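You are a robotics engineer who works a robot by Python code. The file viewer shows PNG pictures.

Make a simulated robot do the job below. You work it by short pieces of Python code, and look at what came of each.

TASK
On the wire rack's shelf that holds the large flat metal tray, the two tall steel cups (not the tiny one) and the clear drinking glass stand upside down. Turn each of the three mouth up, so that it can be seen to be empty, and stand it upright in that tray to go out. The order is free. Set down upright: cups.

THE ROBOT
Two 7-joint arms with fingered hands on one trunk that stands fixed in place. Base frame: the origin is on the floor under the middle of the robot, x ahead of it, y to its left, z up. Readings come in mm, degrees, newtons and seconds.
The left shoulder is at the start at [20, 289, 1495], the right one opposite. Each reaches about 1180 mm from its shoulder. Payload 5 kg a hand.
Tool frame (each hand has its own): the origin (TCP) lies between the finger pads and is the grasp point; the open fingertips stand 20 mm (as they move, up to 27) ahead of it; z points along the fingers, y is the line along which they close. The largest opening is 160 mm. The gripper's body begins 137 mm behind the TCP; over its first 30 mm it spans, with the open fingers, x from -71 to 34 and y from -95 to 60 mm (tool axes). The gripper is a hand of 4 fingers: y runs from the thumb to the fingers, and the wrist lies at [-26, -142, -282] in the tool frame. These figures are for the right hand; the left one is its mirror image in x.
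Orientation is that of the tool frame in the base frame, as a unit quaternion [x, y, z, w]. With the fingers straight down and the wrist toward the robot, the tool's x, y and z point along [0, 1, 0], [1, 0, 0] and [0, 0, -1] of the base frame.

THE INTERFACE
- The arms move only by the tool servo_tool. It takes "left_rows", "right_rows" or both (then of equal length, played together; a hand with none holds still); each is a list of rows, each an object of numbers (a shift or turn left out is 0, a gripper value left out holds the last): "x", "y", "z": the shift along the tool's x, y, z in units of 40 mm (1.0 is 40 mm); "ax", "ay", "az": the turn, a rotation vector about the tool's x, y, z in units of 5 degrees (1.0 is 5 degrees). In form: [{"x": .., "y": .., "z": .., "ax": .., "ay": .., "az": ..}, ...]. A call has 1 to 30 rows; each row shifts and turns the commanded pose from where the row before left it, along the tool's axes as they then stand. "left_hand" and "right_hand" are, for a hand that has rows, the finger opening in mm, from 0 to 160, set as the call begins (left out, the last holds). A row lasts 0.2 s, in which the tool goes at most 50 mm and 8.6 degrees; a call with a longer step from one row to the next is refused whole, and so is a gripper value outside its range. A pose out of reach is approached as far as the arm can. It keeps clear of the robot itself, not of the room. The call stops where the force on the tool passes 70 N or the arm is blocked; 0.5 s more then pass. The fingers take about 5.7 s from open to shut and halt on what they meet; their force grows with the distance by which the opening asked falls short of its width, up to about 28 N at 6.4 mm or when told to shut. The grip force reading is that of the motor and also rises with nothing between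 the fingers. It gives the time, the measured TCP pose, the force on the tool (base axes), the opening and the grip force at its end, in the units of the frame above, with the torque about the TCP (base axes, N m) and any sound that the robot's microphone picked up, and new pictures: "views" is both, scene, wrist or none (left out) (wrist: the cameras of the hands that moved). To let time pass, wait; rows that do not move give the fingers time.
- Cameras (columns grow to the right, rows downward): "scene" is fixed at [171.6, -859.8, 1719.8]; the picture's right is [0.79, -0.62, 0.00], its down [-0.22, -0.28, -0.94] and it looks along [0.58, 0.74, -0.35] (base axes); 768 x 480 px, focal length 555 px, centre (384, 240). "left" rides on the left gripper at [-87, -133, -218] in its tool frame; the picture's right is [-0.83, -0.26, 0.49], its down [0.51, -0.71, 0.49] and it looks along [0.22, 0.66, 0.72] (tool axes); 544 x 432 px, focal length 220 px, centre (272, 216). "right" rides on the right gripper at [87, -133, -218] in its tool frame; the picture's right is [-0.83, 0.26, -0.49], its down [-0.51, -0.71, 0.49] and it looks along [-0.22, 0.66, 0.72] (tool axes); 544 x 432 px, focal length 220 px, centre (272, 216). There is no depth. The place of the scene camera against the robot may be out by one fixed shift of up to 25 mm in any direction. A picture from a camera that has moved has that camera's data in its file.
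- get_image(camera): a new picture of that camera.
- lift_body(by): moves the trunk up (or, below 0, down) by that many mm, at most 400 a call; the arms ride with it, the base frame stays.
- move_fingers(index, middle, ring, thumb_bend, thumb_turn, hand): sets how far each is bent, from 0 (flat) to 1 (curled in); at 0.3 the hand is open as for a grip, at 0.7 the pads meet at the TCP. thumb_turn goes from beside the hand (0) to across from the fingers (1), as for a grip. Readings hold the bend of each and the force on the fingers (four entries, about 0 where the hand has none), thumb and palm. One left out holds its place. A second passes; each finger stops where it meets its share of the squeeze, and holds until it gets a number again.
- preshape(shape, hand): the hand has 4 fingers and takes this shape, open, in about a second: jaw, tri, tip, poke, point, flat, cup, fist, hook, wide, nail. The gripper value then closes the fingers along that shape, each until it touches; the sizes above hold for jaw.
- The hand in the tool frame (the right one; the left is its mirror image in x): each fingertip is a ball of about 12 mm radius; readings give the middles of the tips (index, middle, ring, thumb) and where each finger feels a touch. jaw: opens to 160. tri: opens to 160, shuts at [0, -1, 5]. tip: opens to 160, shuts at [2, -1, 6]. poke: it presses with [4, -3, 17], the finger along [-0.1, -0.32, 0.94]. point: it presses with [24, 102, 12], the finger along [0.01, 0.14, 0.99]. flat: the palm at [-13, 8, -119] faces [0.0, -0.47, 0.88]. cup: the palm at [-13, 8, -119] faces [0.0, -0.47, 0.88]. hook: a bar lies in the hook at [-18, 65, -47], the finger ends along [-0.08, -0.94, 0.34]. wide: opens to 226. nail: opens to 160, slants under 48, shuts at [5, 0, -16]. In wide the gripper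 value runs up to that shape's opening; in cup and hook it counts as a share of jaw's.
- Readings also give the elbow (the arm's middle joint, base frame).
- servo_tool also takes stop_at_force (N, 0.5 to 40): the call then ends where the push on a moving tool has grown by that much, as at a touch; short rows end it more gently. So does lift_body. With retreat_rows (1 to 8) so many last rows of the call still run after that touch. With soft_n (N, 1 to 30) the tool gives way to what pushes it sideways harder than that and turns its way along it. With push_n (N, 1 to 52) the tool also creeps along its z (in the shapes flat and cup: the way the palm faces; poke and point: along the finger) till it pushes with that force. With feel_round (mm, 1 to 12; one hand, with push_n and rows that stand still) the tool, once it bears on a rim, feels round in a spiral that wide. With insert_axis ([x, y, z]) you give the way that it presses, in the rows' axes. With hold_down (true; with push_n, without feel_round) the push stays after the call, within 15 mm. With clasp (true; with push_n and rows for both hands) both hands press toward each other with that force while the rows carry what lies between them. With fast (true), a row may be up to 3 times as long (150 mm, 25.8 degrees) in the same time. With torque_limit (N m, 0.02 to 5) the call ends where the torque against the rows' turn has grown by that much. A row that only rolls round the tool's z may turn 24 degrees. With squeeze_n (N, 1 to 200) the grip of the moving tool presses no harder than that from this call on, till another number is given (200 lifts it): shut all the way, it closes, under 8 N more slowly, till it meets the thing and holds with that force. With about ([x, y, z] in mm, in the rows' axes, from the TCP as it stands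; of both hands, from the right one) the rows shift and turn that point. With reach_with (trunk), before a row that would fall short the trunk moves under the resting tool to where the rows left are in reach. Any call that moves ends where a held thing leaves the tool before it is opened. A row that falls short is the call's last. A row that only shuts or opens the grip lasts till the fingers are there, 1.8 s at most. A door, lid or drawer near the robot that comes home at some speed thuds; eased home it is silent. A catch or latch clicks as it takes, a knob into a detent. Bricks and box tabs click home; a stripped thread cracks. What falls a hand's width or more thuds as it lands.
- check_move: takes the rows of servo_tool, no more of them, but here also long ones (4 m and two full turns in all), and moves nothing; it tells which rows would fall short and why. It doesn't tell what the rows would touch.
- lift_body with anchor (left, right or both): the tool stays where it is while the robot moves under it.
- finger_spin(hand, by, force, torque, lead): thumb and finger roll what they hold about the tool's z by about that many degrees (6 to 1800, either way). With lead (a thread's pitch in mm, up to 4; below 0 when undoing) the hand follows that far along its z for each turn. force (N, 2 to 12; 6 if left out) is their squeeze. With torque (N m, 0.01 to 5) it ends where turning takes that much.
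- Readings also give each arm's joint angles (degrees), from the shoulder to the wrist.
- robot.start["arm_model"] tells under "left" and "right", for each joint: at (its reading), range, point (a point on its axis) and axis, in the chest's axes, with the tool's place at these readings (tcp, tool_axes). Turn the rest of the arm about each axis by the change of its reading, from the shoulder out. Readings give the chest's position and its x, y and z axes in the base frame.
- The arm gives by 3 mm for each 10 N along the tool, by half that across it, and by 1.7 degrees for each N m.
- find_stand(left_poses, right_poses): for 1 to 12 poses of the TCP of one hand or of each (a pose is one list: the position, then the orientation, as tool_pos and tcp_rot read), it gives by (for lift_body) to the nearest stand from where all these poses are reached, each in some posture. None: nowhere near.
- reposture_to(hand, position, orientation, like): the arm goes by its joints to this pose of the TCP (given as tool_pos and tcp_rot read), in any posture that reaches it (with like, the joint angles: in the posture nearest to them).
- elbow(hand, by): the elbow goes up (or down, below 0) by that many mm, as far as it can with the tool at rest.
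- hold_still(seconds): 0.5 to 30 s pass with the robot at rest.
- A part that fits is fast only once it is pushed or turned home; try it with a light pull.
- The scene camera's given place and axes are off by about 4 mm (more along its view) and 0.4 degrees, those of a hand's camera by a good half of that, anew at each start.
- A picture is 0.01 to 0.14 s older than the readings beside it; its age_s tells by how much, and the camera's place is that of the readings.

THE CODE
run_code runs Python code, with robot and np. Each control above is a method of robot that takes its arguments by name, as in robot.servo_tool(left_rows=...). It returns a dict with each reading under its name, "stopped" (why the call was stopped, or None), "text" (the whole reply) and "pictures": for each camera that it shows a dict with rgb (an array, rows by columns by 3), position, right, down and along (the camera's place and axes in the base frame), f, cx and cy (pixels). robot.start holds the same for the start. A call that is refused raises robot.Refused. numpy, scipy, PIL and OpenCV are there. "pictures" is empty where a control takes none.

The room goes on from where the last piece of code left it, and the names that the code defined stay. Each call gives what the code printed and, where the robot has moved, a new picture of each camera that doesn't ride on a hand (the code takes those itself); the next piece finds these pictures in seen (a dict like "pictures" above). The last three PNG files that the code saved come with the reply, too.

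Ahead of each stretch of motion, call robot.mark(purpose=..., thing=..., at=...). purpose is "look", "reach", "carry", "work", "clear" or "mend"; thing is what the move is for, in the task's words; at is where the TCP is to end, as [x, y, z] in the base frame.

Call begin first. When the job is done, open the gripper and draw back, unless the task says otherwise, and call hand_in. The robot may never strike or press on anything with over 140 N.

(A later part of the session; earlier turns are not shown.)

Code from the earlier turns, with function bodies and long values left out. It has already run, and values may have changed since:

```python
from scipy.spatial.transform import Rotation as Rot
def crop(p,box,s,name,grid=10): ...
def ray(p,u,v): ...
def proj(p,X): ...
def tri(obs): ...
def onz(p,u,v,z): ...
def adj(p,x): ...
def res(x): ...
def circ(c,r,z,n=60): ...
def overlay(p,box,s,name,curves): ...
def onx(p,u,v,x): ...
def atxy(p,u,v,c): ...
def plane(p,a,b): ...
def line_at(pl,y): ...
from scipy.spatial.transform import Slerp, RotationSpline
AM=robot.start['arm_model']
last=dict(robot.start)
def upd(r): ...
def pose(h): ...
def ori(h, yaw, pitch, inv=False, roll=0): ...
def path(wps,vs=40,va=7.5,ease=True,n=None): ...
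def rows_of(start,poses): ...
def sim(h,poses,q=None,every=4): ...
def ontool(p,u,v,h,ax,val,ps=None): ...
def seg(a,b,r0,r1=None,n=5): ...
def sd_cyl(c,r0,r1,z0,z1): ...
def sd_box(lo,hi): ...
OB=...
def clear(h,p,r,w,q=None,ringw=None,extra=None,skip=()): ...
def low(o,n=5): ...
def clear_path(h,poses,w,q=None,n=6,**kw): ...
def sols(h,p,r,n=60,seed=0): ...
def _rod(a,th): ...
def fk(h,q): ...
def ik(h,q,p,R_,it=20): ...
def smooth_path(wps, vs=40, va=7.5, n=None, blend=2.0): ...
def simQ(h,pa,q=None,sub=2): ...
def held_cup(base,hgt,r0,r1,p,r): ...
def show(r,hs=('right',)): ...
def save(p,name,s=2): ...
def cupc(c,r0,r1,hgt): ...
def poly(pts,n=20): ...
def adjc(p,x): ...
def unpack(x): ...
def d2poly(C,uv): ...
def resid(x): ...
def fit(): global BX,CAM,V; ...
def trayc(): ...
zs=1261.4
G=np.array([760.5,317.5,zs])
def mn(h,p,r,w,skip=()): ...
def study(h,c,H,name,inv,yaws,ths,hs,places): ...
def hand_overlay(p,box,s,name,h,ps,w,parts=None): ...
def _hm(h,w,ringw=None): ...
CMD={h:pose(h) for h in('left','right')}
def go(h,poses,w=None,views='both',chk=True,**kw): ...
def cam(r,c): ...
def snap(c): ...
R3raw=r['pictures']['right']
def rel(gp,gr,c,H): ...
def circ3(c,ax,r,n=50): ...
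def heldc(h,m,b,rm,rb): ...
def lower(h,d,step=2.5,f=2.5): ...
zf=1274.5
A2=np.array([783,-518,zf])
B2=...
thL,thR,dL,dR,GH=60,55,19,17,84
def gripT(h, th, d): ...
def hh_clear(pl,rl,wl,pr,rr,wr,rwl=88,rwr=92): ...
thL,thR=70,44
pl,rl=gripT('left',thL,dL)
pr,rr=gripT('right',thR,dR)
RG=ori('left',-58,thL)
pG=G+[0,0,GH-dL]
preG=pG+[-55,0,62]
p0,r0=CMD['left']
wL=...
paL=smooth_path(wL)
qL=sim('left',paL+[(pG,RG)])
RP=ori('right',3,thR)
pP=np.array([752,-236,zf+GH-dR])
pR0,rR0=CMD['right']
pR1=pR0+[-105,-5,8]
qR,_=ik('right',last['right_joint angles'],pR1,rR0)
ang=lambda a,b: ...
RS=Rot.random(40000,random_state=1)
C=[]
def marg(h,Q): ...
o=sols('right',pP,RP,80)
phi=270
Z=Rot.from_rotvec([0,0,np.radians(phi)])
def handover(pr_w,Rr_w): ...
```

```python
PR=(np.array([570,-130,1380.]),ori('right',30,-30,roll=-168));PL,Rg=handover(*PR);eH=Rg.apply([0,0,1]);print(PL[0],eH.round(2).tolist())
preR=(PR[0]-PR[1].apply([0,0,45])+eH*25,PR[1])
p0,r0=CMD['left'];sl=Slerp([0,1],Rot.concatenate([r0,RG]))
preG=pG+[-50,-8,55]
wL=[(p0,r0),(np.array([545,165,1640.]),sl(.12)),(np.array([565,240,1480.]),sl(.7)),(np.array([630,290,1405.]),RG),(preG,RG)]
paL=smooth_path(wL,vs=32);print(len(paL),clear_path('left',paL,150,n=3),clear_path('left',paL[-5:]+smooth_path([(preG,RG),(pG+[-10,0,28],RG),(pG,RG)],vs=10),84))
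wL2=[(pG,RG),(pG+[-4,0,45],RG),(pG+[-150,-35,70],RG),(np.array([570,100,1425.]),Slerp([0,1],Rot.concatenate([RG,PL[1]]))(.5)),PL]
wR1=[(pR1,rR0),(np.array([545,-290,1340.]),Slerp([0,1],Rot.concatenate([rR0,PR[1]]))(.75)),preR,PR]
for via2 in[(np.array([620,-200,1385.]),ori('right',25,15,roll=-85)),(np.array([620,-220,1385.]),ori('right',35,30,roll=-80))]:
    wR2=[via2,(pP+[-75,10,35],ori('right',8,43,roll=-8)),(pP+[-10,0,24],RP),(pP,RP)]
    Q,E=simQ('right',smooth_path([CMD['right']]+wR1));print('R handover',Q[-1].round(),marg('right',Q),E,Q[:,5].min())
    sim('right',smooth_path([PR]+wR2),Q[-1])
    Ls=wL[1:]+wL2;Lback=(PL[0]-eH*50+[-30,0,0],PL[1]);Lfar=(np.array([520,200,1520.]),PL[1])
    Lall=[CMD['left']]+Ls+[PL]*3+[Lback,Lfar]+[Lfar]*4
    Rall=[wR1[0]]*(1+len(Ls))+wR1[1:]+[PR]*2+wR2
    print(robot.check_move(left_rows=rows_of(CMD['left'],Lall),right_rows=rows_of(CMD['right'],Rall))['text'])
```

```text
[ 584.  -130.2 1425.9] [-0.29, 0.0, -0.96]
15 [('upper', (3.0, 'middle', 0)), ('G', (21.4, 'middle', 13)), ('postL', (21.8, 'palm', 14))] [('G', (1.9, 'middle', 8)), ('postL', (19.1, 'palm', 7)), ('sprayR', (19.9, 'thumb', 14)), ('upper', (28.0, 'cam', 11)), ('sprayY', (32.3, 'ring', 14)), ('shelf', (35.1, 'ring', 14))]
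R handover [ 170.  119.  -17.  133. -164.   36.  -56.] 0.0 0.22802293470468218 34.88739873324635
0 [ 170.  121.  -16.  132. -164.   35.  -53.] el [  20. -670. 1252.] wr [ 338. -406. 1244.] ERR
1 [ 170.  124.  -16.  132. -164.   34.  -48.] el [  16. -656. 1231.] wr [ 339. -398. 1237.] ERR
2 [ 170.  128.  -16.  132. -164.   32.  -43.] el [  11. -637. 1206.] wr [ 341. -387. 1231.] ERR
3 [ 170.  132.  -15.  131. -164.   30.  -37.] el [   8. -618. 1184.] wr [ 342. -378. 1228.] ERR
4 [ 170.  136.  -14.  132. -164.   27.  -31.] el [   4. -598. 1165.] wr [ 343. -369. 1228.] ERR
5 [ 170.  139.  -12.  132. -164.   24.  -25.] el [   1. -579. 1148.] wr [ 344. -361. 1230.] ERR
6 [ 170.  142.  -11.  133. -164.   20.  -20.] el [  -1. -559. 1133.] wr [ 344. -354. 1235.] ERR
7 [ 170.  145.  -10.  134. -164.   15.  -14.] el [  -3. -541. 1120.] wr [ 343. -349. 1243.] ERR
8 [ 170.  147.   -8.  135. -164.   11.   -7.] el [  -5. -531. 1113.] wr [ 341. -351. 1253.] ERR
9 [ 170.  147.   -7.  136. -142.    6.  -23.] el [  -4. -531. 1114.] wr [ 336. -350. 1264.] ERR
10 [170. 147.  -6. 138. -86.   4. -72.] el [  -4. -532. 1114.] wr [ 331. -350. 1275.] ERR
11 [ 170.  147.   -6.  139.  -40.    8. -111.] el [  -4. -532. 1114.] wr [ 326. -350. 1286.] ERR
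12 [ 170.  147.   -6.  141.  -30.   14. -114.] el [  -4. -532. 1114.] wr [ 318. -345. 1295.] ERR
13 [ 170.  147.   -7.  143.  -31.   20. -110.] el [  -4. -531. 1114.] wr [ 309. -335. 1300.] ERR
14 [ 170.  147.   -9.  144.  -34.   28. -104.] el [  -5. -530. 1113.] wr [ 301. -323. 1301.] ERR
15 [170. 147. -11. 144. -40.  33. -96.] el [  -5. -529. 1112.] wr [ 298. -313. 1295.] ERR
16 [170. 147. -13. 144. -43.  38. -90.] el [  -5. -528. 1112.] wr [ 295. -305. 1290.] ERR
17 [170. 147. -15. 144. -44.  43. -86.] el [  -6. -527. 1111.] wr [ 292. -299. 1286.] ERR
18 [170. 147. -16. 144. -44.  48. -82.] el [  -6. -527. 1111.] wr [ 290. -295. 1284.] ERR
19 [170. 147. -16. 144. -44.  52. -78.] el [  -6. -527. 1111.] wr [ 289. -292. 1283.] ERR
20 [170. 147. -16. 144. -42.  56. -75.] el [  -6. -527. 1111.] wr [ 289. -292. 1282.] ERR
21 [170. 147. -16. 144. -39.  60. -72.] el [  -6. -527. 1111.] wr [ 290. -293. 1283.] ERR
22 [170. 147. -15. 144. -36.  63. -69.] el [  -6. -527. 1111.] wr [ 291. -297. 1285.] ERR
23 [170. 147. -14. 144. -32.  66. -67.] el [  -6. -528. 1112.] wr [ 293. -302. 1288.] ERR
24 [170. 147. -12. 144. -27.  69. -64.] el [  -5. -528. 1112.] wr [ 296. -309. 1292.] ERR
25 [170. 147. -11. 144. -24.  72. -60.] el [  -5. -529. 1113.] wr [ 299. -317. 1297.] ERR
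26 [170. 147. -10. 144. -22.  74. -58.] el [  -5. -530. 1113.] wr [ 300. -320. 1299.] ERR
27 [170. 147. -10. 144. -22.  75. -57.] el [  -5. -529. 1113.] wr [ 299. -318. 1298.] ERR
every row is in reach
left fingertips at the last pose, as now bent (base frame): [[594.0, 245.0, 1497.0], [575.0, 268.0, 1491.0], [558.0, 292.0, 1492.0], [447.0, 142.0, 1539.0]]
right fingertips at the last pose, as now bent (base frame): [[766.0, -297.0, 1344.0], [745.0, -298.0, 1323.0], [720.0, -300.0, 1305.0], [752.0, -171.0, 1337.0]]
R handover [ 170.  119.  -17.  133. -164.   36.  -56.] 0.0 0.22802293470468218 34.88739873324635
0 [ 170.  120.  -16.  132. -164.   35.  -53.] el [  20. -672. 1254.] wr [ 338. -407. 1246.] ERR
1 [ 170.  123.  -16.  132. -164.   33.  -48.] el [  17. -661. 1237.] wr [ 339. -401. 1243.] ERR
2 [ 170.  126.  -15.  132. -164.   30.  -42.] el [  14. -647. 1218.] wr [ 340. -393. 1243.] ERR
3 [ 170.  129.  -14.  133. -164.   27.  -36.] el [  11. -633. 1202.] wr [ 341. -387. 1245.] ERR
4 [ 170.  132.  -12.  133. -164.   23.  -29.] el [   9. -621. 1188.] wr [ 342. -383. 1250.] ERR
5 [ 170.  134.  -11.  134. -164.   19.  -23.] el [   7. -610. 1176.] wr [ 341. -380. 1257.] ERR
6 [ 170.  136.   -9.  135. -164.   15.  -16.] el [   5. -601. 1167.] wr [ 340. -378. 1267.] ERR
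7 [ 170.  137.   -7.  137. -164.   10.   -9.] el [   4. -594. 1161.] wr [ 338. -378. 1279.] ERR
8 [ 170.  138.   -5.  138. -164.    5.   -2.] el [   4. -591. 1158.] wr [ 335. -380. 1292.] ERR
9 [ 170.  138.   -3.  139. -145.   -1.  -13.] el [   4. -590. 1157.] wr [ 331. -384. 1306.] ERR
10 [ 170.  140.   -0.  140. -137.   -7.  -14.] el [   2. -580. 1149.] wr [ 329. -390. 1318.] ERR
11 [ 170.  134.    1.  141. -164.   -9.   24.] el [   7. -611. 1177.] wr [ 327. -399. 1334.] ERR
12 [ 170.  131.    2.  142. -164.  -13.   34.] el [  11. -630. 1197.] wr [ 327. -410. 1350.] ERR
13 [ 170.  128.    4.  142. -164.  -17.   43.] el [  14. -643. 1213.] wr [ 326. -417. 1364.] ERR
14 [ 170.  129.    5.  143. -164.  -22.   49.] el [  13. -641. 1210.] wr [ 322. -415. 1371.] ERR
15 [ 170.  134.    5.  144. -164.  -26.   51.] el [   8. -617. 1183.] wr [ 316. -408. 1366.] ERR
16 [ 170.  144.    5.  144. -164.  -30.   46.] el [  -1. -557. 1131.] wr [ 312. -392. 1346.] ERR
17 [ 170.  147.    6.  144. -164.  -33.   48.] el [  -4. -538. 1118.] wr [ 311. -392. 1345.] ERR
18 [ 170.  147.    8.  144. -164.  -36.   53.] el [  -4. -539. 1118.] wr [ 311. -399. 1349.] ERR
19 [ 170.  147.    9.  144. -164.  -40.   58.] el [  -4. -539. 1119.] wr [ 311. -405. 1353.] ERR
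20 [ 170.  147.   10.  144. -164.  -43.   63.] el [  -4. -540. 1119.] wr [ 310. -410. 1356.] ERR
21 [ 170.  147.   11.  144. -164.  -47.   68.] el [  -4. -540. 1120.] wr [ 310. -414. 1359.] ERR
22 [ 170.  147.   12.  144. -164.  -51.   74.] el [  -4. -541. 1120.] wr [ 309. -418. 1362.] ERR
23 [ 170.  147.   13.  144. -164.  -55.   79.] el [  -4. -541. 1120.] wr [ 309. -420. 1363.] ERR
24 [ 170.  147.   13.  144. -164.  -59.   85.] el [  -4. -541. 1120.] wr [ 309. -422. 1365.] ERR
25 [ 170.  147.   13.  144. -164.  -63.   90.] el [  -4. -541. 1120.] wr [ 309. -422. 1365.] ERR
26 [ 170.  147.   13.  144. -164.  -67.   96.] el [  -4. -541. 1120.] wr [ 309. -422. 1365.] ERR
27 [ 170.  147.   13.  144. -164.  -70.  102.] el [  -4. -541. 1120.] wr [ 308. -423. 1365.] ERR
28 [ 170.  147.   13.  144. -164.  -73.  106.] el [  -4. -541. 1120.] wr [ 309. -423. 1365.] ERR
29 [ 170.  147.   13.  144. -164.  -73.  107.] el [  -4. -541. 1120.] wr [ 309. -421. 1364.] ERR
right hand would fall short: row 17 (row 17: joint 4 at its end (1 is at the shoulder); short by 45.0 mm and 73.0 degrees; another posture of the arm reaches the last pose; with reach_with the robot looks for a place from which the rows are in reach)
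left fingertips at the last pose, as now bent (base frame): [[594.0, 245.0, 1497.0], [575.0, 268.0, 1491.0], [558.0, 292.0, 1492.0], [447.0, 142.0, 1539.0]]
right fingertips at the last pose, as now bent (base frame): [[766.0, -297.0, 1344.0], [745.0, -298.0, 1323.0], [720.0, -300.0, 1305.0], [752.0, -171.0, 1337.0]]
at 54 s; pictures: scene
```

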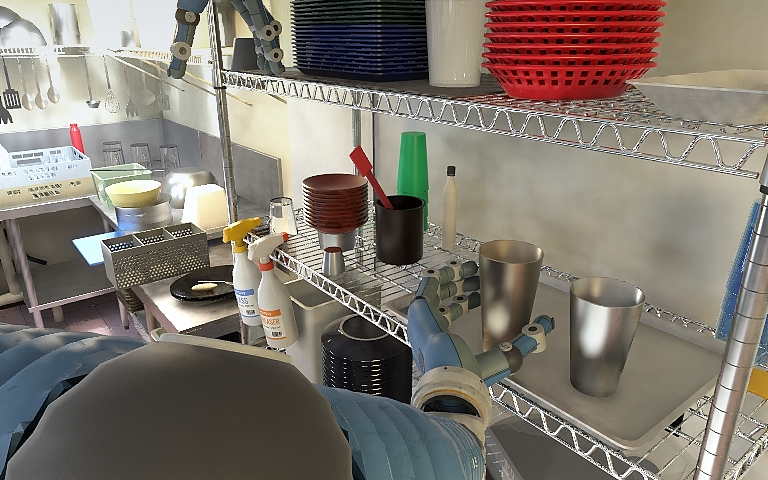

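```python
import warnings;warnings.filterwarnings('ignore')
for w in(88,100):
  for off in([-12,0,54],[-16,-4,54]):
    preG=pG+off
    wL=[(p0,r0),(np.array([535,160,1650.]),sl(.08)),(np.array([565,235,1480.]),sl(.7)),(np.array([640,290,1390.]),RG),(preG,RG)]
    paL=smooth_path(wL,vs=32);print(w,off,len(paL),clear_path('left',paL[:3],155,n=1),clear_path('left',paL[3:],w,n=4),clear_path('left',smooth_path([(preG,RG),(pG+[-3,2,28],RG),(pG,RG)],vs=8),w,n=4))
for pos in([580,-60,1380],[585,-110,1380],[580,-20,1380]):
  for yaw,pit in((15,-30),(25,-30),(25,-22)):
    PR=(np.array(pos,float),ori('right',yaw,pit,roll=-165));PL,Rg=handover(*PR);eH=Rg.apply([0,0,1])
    preR=(PR[0]-PR[1].apply([0,0,25])+eH*45,PR[1])
    wR1=[(pR1,rR0),(np.array([590,pos[1]-100,1320.]),Slerp([0,1],Rot.concatenate([rR0,PR[1]]))(.8)),preR,PR]
    pa=smooth_path([CMD['right']]+wR1);Q,E=simQ('right',pa)
    s=f"{pos} {yaw} {pit} R {Q[-1].round()} m {marg('right',Q):.0f} j6min {Q[:,5].min():.0f} clr {clear_path('right',pa[4:],100,Q[4],n=1)} L {mn('left',*PL,84,('G',))}"
    for v in((20,8),(15,20)):
        wR2=[(np.array([630,-150,1385.]),ori('right',v[0],v[1],roll=-85)),(pP+[-70,15,32],ori('right',6,42,roll=-10)),(pP+[-10,0,24],RP),(pP,RP)]
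        pb=smooth_path([PR]+wR2);Q2,E2=simQ('right',pb,Q[-1]);s+=f" | {len(pb)} {Q2[-1,4:].round()} m {marg('right',Q2):.0f} {E2:.2f}"
    print(s)
```

```text
88 [-12, 0, 54] 17 [('upper', (4.0, 'middle', 0))] [('upper', (9.6, 'palm', 13)), ('G', (13.8, 'middle', 11)), ('postL', (19.7, 'palm', 12)), ('sprayY', (61.7, 'ring', 12))] [('upper', (12.0, 'palm', 0)), ('G', (13.7, 'thumb', 8)), ('sprayR', (19.5, 'thumb', 8)), ('postL', (20.5, 'palm', 0))]
88 [-16, -4, 54] 16 [('upper', (4.8, 'middle', 0))] [('upper', (11.9, 'palm', 12)), ('G', (12.4, 'middle', 11)), ('postL', (22.2, 'palm', 11)), ('sprayY', (60.9, 'ring', 11))] [('G', (13.0, 'middle', 1)), ('upper', (13.7, 'palm', 0)), ('sprayR', (19.5, 'thumb', 8)), ('postL', (21.9, 'palm', 3))]
100 [-12, 0, 54] 17 [('upper', (4.0, 'middle', 0))] [('upper', (9.6, 'palm', 13)), ('G', (14.4, 'middle', 11)), ('postL', (19.7, 'palm', 12)), ('sprayY', (61.9, 'ring', 11))] [('upper', (12.0, 'palm', 0)), ('sprayR', (18.6, 'thumb', 8)), ('G', (19.7, 'thumb', 8)), ('postL', (20.5, 'palm', 0))]
100 [-16, -4, 54] 16 [('upper', (4.8, 'middle', 0))] [('upper', (11.9, 'palm', 12)), ('G', (14.2, 'middle', 10)), ('postL', (22.2, 'palm', 11)), ('sprayY', (61.9, 'ring', 11))] [('upper', (13.7, 'palm', 0)), ('G', (17.9, 'middle', 1)), ('sprayR', (18.6, 'thumb', 8)), ('postL', (21.9, 'palm', 3))]
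[580, -60, 1380] 15 -30 R [  95.   43.   41.  127.  -90.   77. -126.] m 16 j6min 35 clr [('rimF', (50.2, 'thumb', 0))] L (40.0, 'upper', 'palm') | 27 [-33. 115. -72.] m 0 0.16 | 27 [-33. 115. -72.] m 0 0.16
[580, -60, 1380] 25 -30 R [  98.   45.   39.  123. -100.   74. -111.] m 18 j6min 35 clr [('rimF', (47.4, 'thumb', 1))] L (44.2, 'upper', 'palm') | 27 [-33. 115. -72.] m 0 0.16 | 27 [-33. 115. -72.] m 0 0.16
[580, -60, 1380] 25 -22 R [ 103.   48.   38.  128.  -95.   67. -108.] m 16 j6min 35 clr [('rimF', (47.7, 'thumb', 1))] L (28.7, 'upper', 'palm') | 27 [-33. 115. -72.] m 0 0.16 | 27 [-33. 115. -72.] m 0 0.16
[585, -110, 1380] 15 -30 R [  98.   49.   37.  127.  -95.   76. -120.] m 17 j6min 35 clr [('rimF', (50.2, 'thumb', 0))] L (36.2, 'upper', 'palm') | 27 [-33. 115. -72.] m 0 0.16 | 27 [-33. 115. -72.] m 0 0.16
[585, -110, 1380] 25 -30 R [ 101.   50.   35.  122. -105.   75. -105.] m 19 j6min 36 clr [('rimF', (47.6, 'thumb', 1))] L (40.2, 'upper', 'palm') | 27 [-33. 115. -72.] m 0 0.16 | 27 [-33. 115. -72.] m 0 0.16
[585, -110, 1380] 25 -22 R [ 106.   54.   34.  127. -101.   67. -101.] m 17 j6min 35 clr [('rimF', (48.0, 'thumb', 1))] L (24.0, 'upper', 'palm') | 27 [-33. 115. -72.] m 0 0.16 | 27 [-33. 115. -72.] m 0 0.16
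[580, -20, 1380] 15 -30 R [  93.   38.   44.  127.  -86.   77. -130.] m 15 j6min 34 clr [('rimF', (50.3, 'thumb', 0))] L (40.0, 'upper', 'palm') | 27 [-33. 115. -72.] m 0 0.16 | 27 [-33. 115. -72.] m 0 0.16
[580, -20, 1380] 25 -30 R [  96.   40.   42.  122.  -96.   74. -115.] m 17 j6min 35 clr [('rimF', (47.5, 'thumb', 2))] L (44.2, 'upper', 'palm') | 27 [-33. 115. -72.] m 0 0.16 | 27 [-33. 115. -72.] m 0 0.16
[580, -20, 1380] 25 -22 R [ 100.   43.   41.  128.  -90.   67. -112.] m 16 j6min 34 clr [('rimF', (47.9, 'thumb', 1))] L (28.7, 'upper', 'palm') | 27 [-33. 115. -72.] m 0 0.16 | 27 [-33. 115. -72.] m 0 0.16
at 54 s; pictures: none, as the robot has not moved
```

```python
PR=(np.array([580,-80,1380.]),ori('right',22,-28,roll=-165));PL,Rg=handover(*PR);eH=Rg.apply([0,0,1])
preR=(PR[0]-PR[1].apply([0,0,25])+eH*45,PR[1])
wR1=[(pR1,rR0),(np.array([590,-180,1320.]),Slerp([0,1],Rot.concatenate([rR0,PR[1]]))(.8)),preR,PR]
Q,E=simQ('right',smooth_path([CMD['right']]+wR1));qH=Q[-1];print(qH)
res_=[]
for vp in([630,-150,1385],[630,-210,1385],[610,-170,1340]):
  for yaw in(-10,10,30,50):
    for pit in(20,40,55):
      for roll in(-120,-90,-60):
        wR2=[(np.array(vp,float),ori('right',yaw,pit,roll=roll)),(pP+[-70,15,32],ori('right',6,44,roll=-10)),(pP+[-10,0,24],RP),(pP,RP)]
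        pb=smooth_path([PR]+wR2);Q2,E2=simQ('right',pb,qH)
        res_.append((marg('right',Q2)-100*E2,vp,yaw,pit,roll,len(pb),Q2[-1].round(),Q2[:,5].min().round(),Q2[:,3].max().round()))
res_.sort(key=lambda a:-a[0])
for a in res_[:25]:print(a)
```

```text
[  99.6   47.4   37.1  125.5  -97.6   73.3 -112.4]
(np.float64(0.9123008417847304), [630, -150, 1385], 50, 55, -90, 33, array([116.,  29.,  64., 114.,  59., 102.,   4.]), np.float64(10.0), np.float64(143.0))
(np.float64(0.5987911193312141), [630, -150, 1385], 50, 55, -120, 35, array([123.,  25.,  56., 114.,  64.,  95.,   8.]), np.float64(16.0), np.float64(143.0))
(np.float64(0.595891026318428), [630, -150, 1385], 30, 55, -120, 33, array([111.,  31.,  70., 114.,  55., 106.,   1.]), np.float64(13.0), np.float64(143.0))
(np.float64(0.5693236357914979), [630, -210, 1385], 50, 55, -90, 33, array([121.,  26.,  57., 114.,  63.,  96.,   7.]), np.float64(2.0), np.float64(143.0))
(np.float64(0.2860508995573815), [630, -210, 1385], 50, 55, -120, 35, array([125.,  23.,  53., 114.,  66.,  92.,   9.]), np.float64(22.0), np.float64(144.0))
(np.float64(0.18022952348273305), [630, -210, 1385], 30, 55, -120, 33, array([115.,  29.,  65., 114.,  59., 102.,   4.]), np.float64(5.0), np.float64(144.0))
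(np.float64(0.007901203310510415), [630, -150, 1385], 50, 40, -120, 33, array([107.,  32.,  75., 114.,  52., 109.,  -1.]), np.float64(32.0), np.float64(144.0))
(np.float64(-0.011898472570014602), [630, -150, 1385], 30, 20, -90, 28, array([104.,  32.,  78., 114.,  50., 111.,  -3.]), np.float64(67.0), np.float64(144.0))
(np.float64(-0.014218354786498522), [630, -150, 1385], 50, 20, -90, 31, array([103.,  32.,  78., 114.,  50., 112.,  -3.]), np.float64(53.0), np.float64(144.0))
(np.float64(-0.014972372779012153), [630, -150, 1385], 50, 20, -120, 31, array([104.,  32.,  78., 114.,  50., 111.,  -3.]), np.float64(56.0), np.float64(143.0))
(np.float64(-0.015574605795965594), [630, -210, 1385], 50, 20, -120, 31, array([104.,  32.,  78., 114.,  50., 111.,  -3.]), np.float64(57.0), np.float64(143.0))
(np.float64(-0.017619328926299204), [630, -210, 1385], 30, 20, -120, 29, array([104.,  32.,  78., 114.,  50., 111.,  -3.]), np.float64(45.0), np.float64(144.0))
(np.float64(-0.0207928078747501), [610, -170, 1340], 50, 20, -120, 31, array([104.,  32.,  78., 114.,  50., 111.,  -3.]), np.float64(60.0), np.float64(143.0))
(np.float64(-0.029596125062230208), [630, -150, 1385], 30, 20, -120, 29, array([104.,  32.,  78., 114.,  50., 111.,  -3.]), np.float64(50.0), np.float64(143.0))
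(np.float64(-0.2516109060317332), [610, -170, 1340], 50, 20, -90, 31, array([103.,  32.,  78., 114.,  50., 112.,  -3.]), np.float64(58.0), np.float64(144.0))
(np.float64(-0.35054083748734977), [630, -210, 1385], 50, 20, -90, 31, array([104.,  32.,  78., 114.,  50., 111.,  -3.]), np.float64(51.0), np.float64(144.0))
(np.float64(-0.40459080143955917), [610, -170, 1340], 30, 20, -90, 28, array([104.,  32.,  78., 114.,  50., 111.,  -3.]), np.float64(69.0), np.float64(144.0))
(np.float64(-0.5076008919437273), [610, -170, 1340], 50, 55, -120, 35, array([119.,  27.,  61., 114.,  61.,  99.,   6.]), np.float64(19.0), np.float64(144.0))
(np.float64(-0.5775682556294186), [630, -210, 1385], 50, 40, -120, 33, array([110.,  31.,  71., 114.,  54., 107.,   1.]), np.float64(34.0), np.float64(144.0))
(np.float64(-0.6149156334747413), [630, -150, 1385], 50, 40, -90, 32, array([108.,  31.,  73., 114.,  53., 108.,  -0.]), np.float64(22.0), np.float64(144.0))
(np.float64(-0.6289543649466018), [610, -170, 1340], 50, 55, -90, 33, array([114.,  29.,  66., 114.,  57., 104.,   3.]), np.float64(11.0), np.float64(144.0))
(np.float64(-1.03171379698642), [630, -150, 1385], 50, 40, -60, 31, array([103.,  32.,  79., 114.,  50., 112.,  -3.]), np.float64(41.0), np.float64(144.0))
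(np.float64(-1.0683152656814399), [610, -170, 1340], 50, 40, -120, 33, array([103.,  32.,  79., 114.,  50., 112.,  -3.]), np.float64(36.0), np.float64(144.0))
(np.float64(-1.0848214632413233), [630, -210, 1385], 30, 20, -90, 28, array([104.,  32.,  78., 114.,  50., 111.,  -3.]), np.float64(60.0), np.float64(144.0))
(np.float64(-1.0910764038108824), [630, -150, 1385], 50, 20, -60, 31, array([103.,  32.,  79., 114.,  50., 112.,  -3.]), np.float64(57.0), np.float64(144.0))
at 54 s; pictures: none, as the robot has not moved
```

```python
wR2=[(np.array([640,-160,1385.]),ori('right',35,20,roll=-100)),(pP+[-60,12,32],ori('right',6,44,roll=-10)),(pP+[-10,0,24],RP),(pP,RP)]
c=robot.check_move(right_rows=rows_of(CMD['right'],smooth_path([CMD['right']]+wR1,n=8)+smooth_path([PR]+wR2,n=22)))['text'];print(c);assert c.startswith('every')
pa0=smooth_path([CMD['right'],(pR1,rR0)],vs=28);print(clear_path('right',pa0,100))
r=go('right',pa0,views='none')
preG=pG+[-16,-4,52];nearG=pG+[-110,-25,60]
wL=[(p0,r0),(np.array([535,160,1655.]),sl(.08)),(np.array([565,235,1480.]),sl(.7)),(np.array([610,275,1400.]),RG),(nearG,RG)]
paL=smooth_path(wL,vs=32);print(len(paL),[clear('left',p,r_,max(96,160-5*i))['upper'][0] for i,(p,r_) in enumerate(paL)],clear_path('left',paL[3:],110,n=4))
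robot.mark(purpose='reach',thing='clear drinking glass',at=pG.tolist())
r=go('left',paL,94)
L7raw=r['pictures']['left']
cur=cupc(G,34,27.4,84)+cupc(A2,30.3,45,140)+cupc(B2,30.4,46,160)+[poly([(697,465,1200),(697,465,1700)]),poly([(693,0,1612),(691,460,1612)]),poly([(693,0,1260),(691,460,1260)])]
overlay(cam(r,'left'),(0,0,544,432),3,'a.png',cur);overlay(cam(r,'scene'),(100,0,400,300),4,'b.png',cur)
```

```text
every row is in reach
right fingertips at the last pose, as now bent (base frame): [[765.0, -297.0, 1344.0], [745.0, -298.0, 1323.0], [720.0, -300.0, 1305.0], [752.0, -171.0, 1337.0]]
[('B', (10.3, 'thumb', 0)), ('rimF', (19.8, 'index', 0)), ('A', (29.1, 'thumb', 0)), ('floor', (34.2, 'index', 0)), ('shelf', (45.2, 'index', 0)), ('rimL', (110.6, 'middle', 0))]
t 56.2 stopped None {"right joints allow a turn about the tool's z of": [320.0, -110.0]} chest [8.3, -1.9, 1493.8]
right {'tool_pos': [651.2, -383.2, 1348.9], 'tcp_rot': [-0.015, 0.655, 0.022, 0.755], 'wrist_force': [-0.2, 0.4, -0.1], 'torque': [0.0, -0.03, -0.01], 'width': 99.7, 'finger_force': 0.1, 'shape': 'jaw', 'bend': [0.45, 0.45, 0.45, 0.45, 0.99], 'finger forces': [0.0, 0.0, 0.0, 0.1, 0.1, 0.1], 'fingertips': [[9.8, 62.4, 5.6], [-18.6, 61.6, 6.5], [-48.8, 63.0, -0.3], [-0.1, -63.5, 4.7]], 'joint angles': [163.6, 79.6, -14.0, 125.6, -103.0, 37.5, -92.5], 'elbow': [73.9, -729.8, 1553.9]}
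  off [-0.5  1.7 -0.4] [0.08, 0.16, -0.07]
14 [3.4, 26.0, 38.9, 37.2, 35.6, 34.4, 38.7, 52.9, 67.6, 67.2, 69.4, 72.4, 67.6, 63.5] [('G', (31.0, 'index', 10)), ('upper', (39.3, 'middle', 2)), ('postL', (42.0, 'ring', 10)), ('sprayY', (64.5, 'ring', 10))]
t 59.5 stopped None {"left joints allow a turn about the tool's z of": [60.0, -310.0]} chest [8.2, -0.6, 1493.1]
left {'tool_pos': [651.2, 290.8, 1385.2], 'tcp_rot': [0.477, 0.862, -0.086, 0.147], 'wrist_force': [0.6, -0.2, 1.0], 'torque': [0.02, -0.02, 0.02], 'width': 94.4, 'finger_force': 0.0, 'shape': 'jaw', 'bend': [0.46, 0.47, 0.46, 0.46, 0.99], 'finger forces': [0.0, 0.0, 0.0, 0.0, 0.0, 0.1], 'fingertips': [[-9.9, 59.5, 7.5], [18.7, 59.1, 6.1], [48.0, 60.6, -0.2], [-0.4, -60.5, 4.7]], 'joint angles': [142.6, 55.6, 49.8, 124.2, 75.7, 65.9, -72.8], 'elbow': [203.5, 645.0, 1696.3]}
  off [ 0.7 -1.7 -1.2] [0.09, 0.6, 0.0]
at 59 s; pictures: scene, a.png, b.png
```

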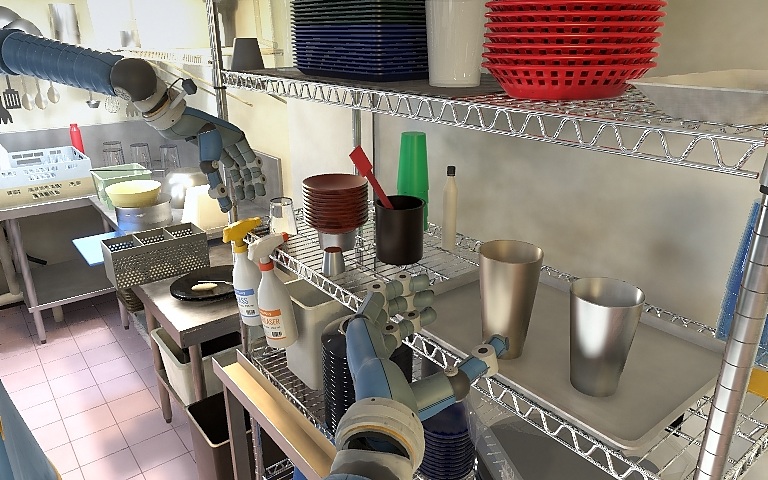

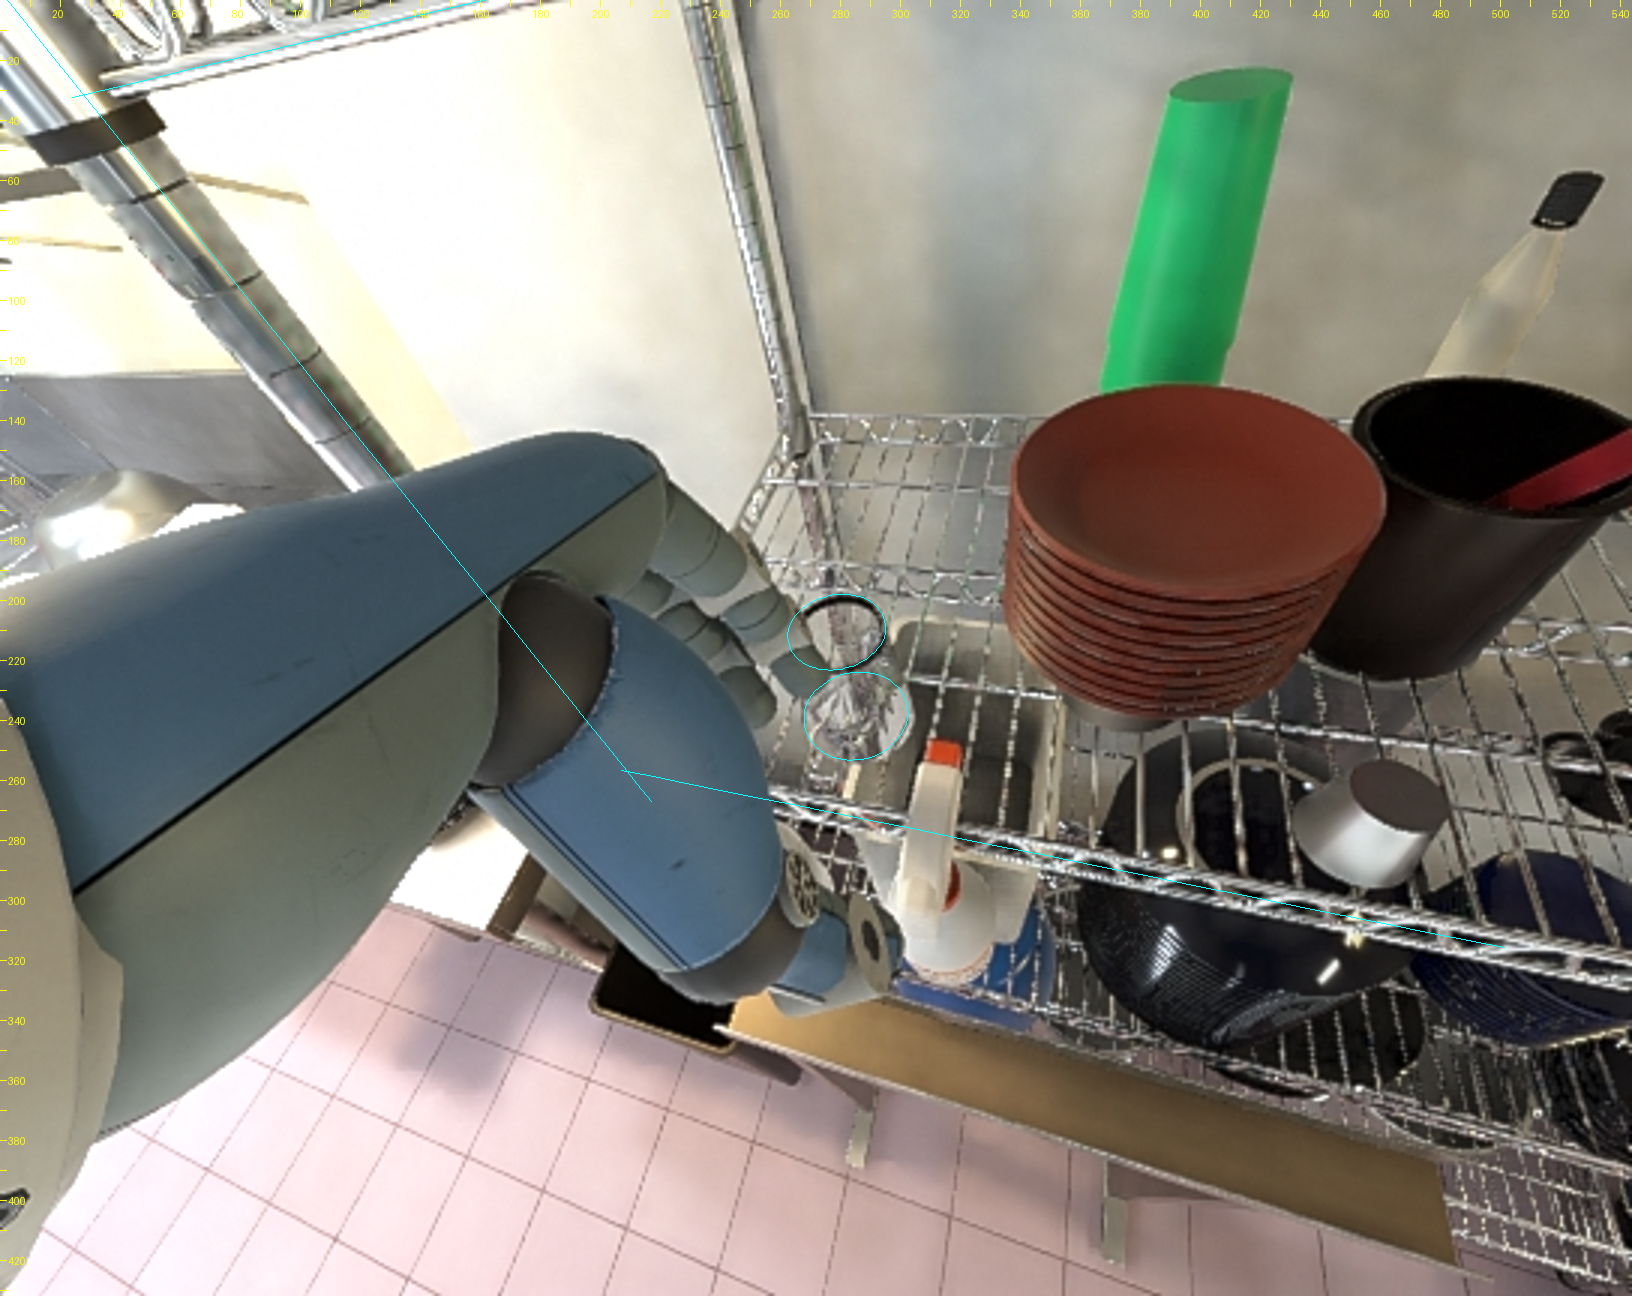

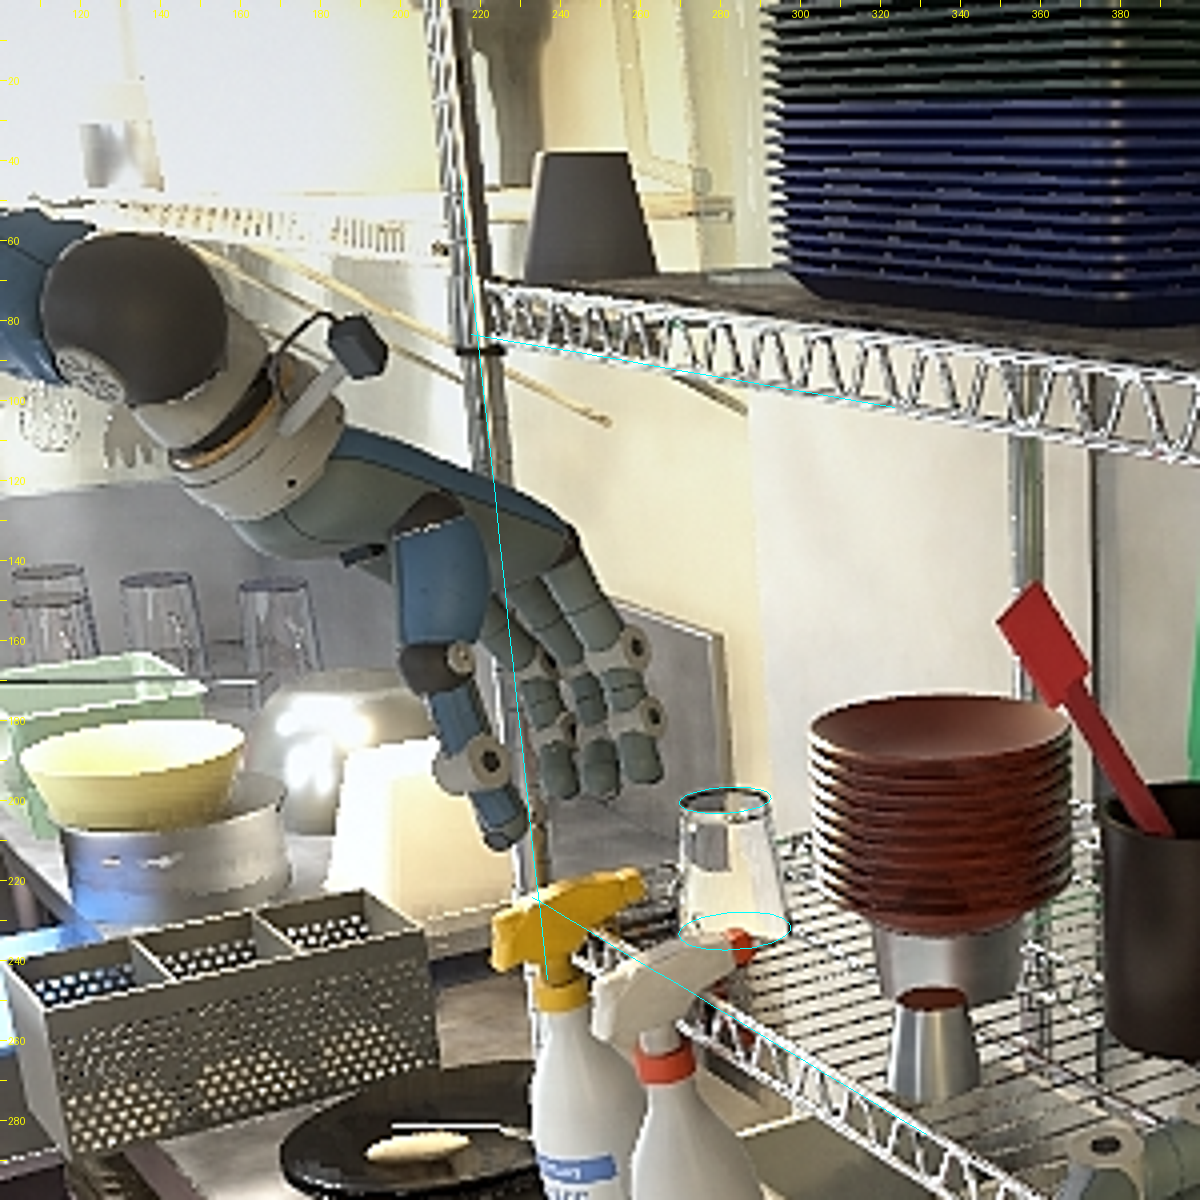

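```python
L7=adjc(L7raw,BX[12:18]*0+BX[6:12])
overlay(L7,(245,180,335,270),12,'a.png',cupc(G,34,27.4,84))
Q,E=simQ('right',smooth_path(wR1));print(Q.round(),E)
print(robot.check_move(right_rows=rows_of(CMD['right'],smooth_path(wR1,n=8)+smooth_path([PR]+wR2,n=22)))['text'])
```

```text
[[ 164.   79.  -15.  125. -103.   38.  -92.]
 [ 160.   83.  -10.  125. -107.   37.  -91.]
 [ 165.   98.   -9.  126. -125.   27.  -80.]
 [ 170.  107.  -12.  126. -142.   24.  -69.]
 [ 170.  118.  -10.  126. -164.   24.  -52.]
 [ 170.  121.  -13.  127. -164.   27.  -56.]
 [ 170.  123.  -17.  128. -164.   29.  -59.]
 [ 170.  125.  -20.  129. -164.   29.  -62.]
 [ 170.  128.  -24.  131. -164.   29.  -66.]
 [ 170.  130.  -26.  134. -164.   27.  -69.]
 [ 170.  130.  -23.  136. -164.   24.  -67.]
 [ 170.  130.  -21.  137. -164.   23.  -65.]] 0.25564555316758025
every row is in reach
right fingertips at the last pose, as now bent (base frame): [[765.0, -297.0, 1343.0], [745.0, -298.0, 1322.0], [720.0, -300.0, 1305.0], [751.0, -171.0, 1337.0]]
at 59 s; pictures: scene, a.png
```

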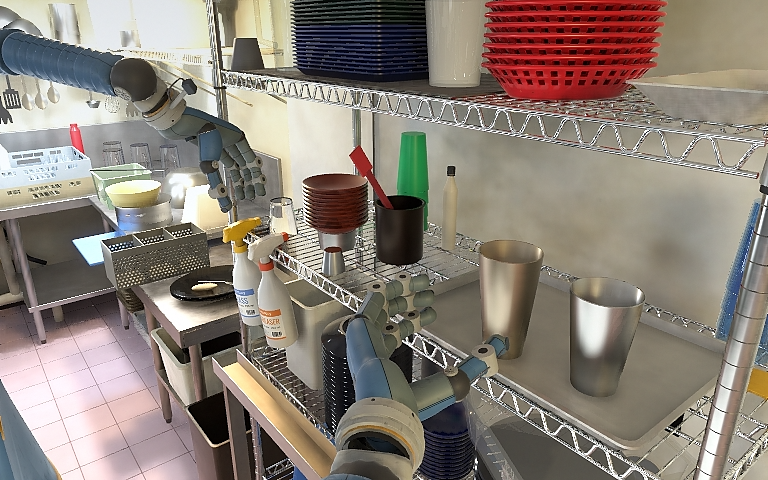

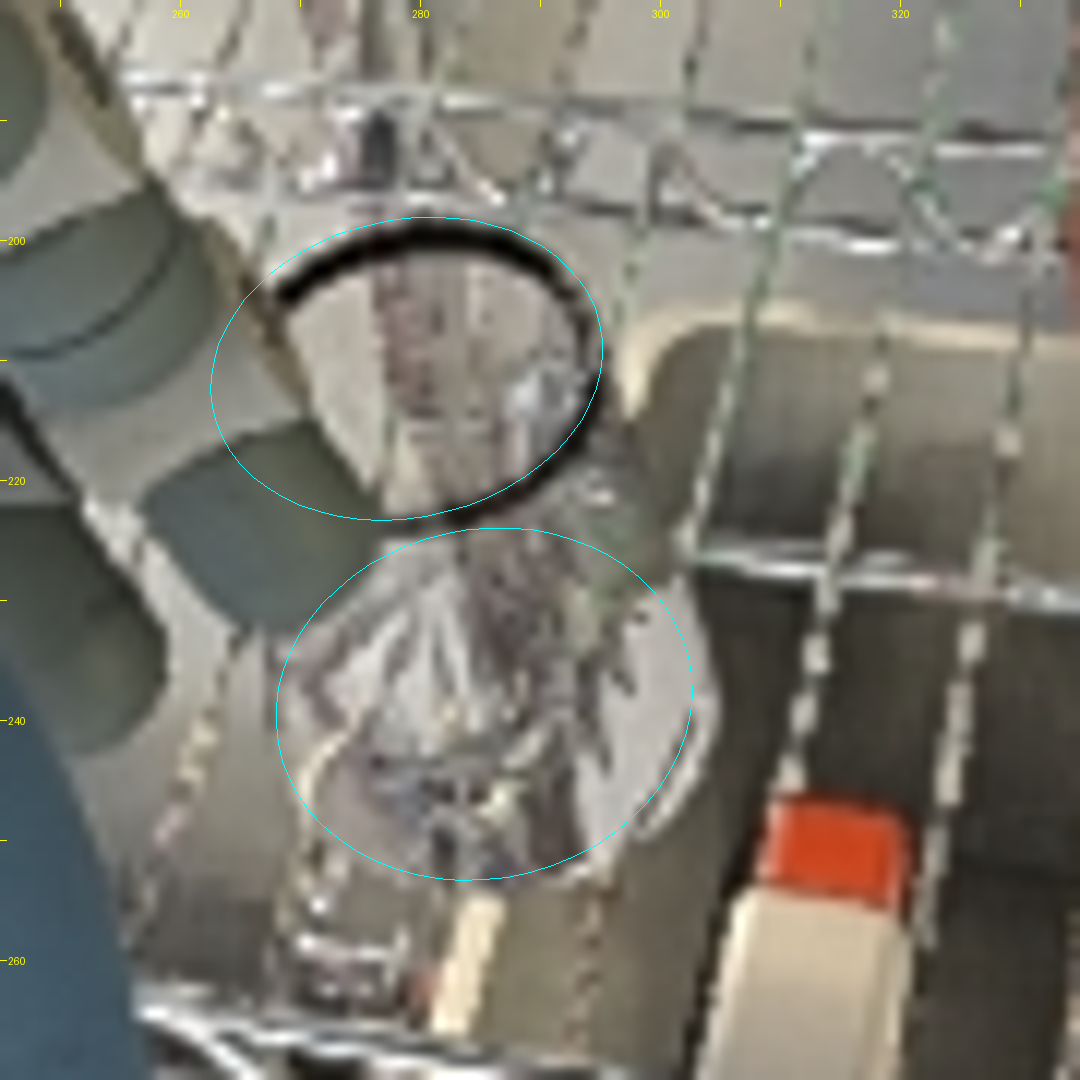

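```python
G=np.array([759.5,316,zs]);OB['G']=sd_cyl(G,35.5,27.5,zs,zs+84);pG=G+[0,0,GH-dL]+np.array([np.cos(np.radians(-58)),np.sin(np.radians(-58)),0])*1.5
preG=pG+[-16,-4,54]
paL=smooth_path([CMD['left'],(preG,RG),(pG+[-2,2,24],RG),(pG,RG)],vs=14,blend=1.0);print(len(paL),clear_path('left',paL,94))
r=go('left',paL,squeeze_n=18)
cur=cupc(G,35.5,27.4,84)
overlay(cam(r,'left'),(150,130,400,380),5,'a.png',cur);overlay(cam(r,'scene'),(130,60,380,280),5,'b.png',cur)
```

```text
13 [('G', (12.0, 'middle', 5)), ('upper', (15.5, 'palm', 7)), ('sprayR', (18.4, 'thumb', 12)), ('postL', (24.4, 'palm', 6)), ('shelf', (35.1, 'ring', 12)), ('sprayY', (36.0, 'ring', 12))]
t 63.2 stopped None {"left joints allow a turn about the tool's z of": [40.0, -320.0]} chest [8.8, -1.6, 1493.4]
left {'tool_pos': [758.6, 315.4, 1327.0], 'tcp_rot': [0.478, 0.861, -0.085, 0.15], 'wrist_force': [-0.1, 0.6, -0.2], 'torque': [0.0, 0.0, 0.03], 'width': 94.4, 'finger_force': 0.0, 'shape': 'jaw', 'bend': [0.46, 0.47, 0.46, 0.46, 0.99], 'finger forces': [0.0, 0.1, 0.1, 0.0, 0.0, 0.0], 'fingertips': [[-9.9, 59.5, 7.5], [18.7, 59.1, 6.1], [48.0, 60.6, -0.2], [-0.4, -60.5, 4.7]], 'joint angles': [131.6, 49.8, 48.0, 109.0, 71.5, 55.4, -76.9], 'elbow': [265.8, 612.5, 1682.2]}
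  off [-1.7  0.7  0.6] [0.03, 0.22, -0.11]
at 63 s; pictures: scene, a.png, b.png
```

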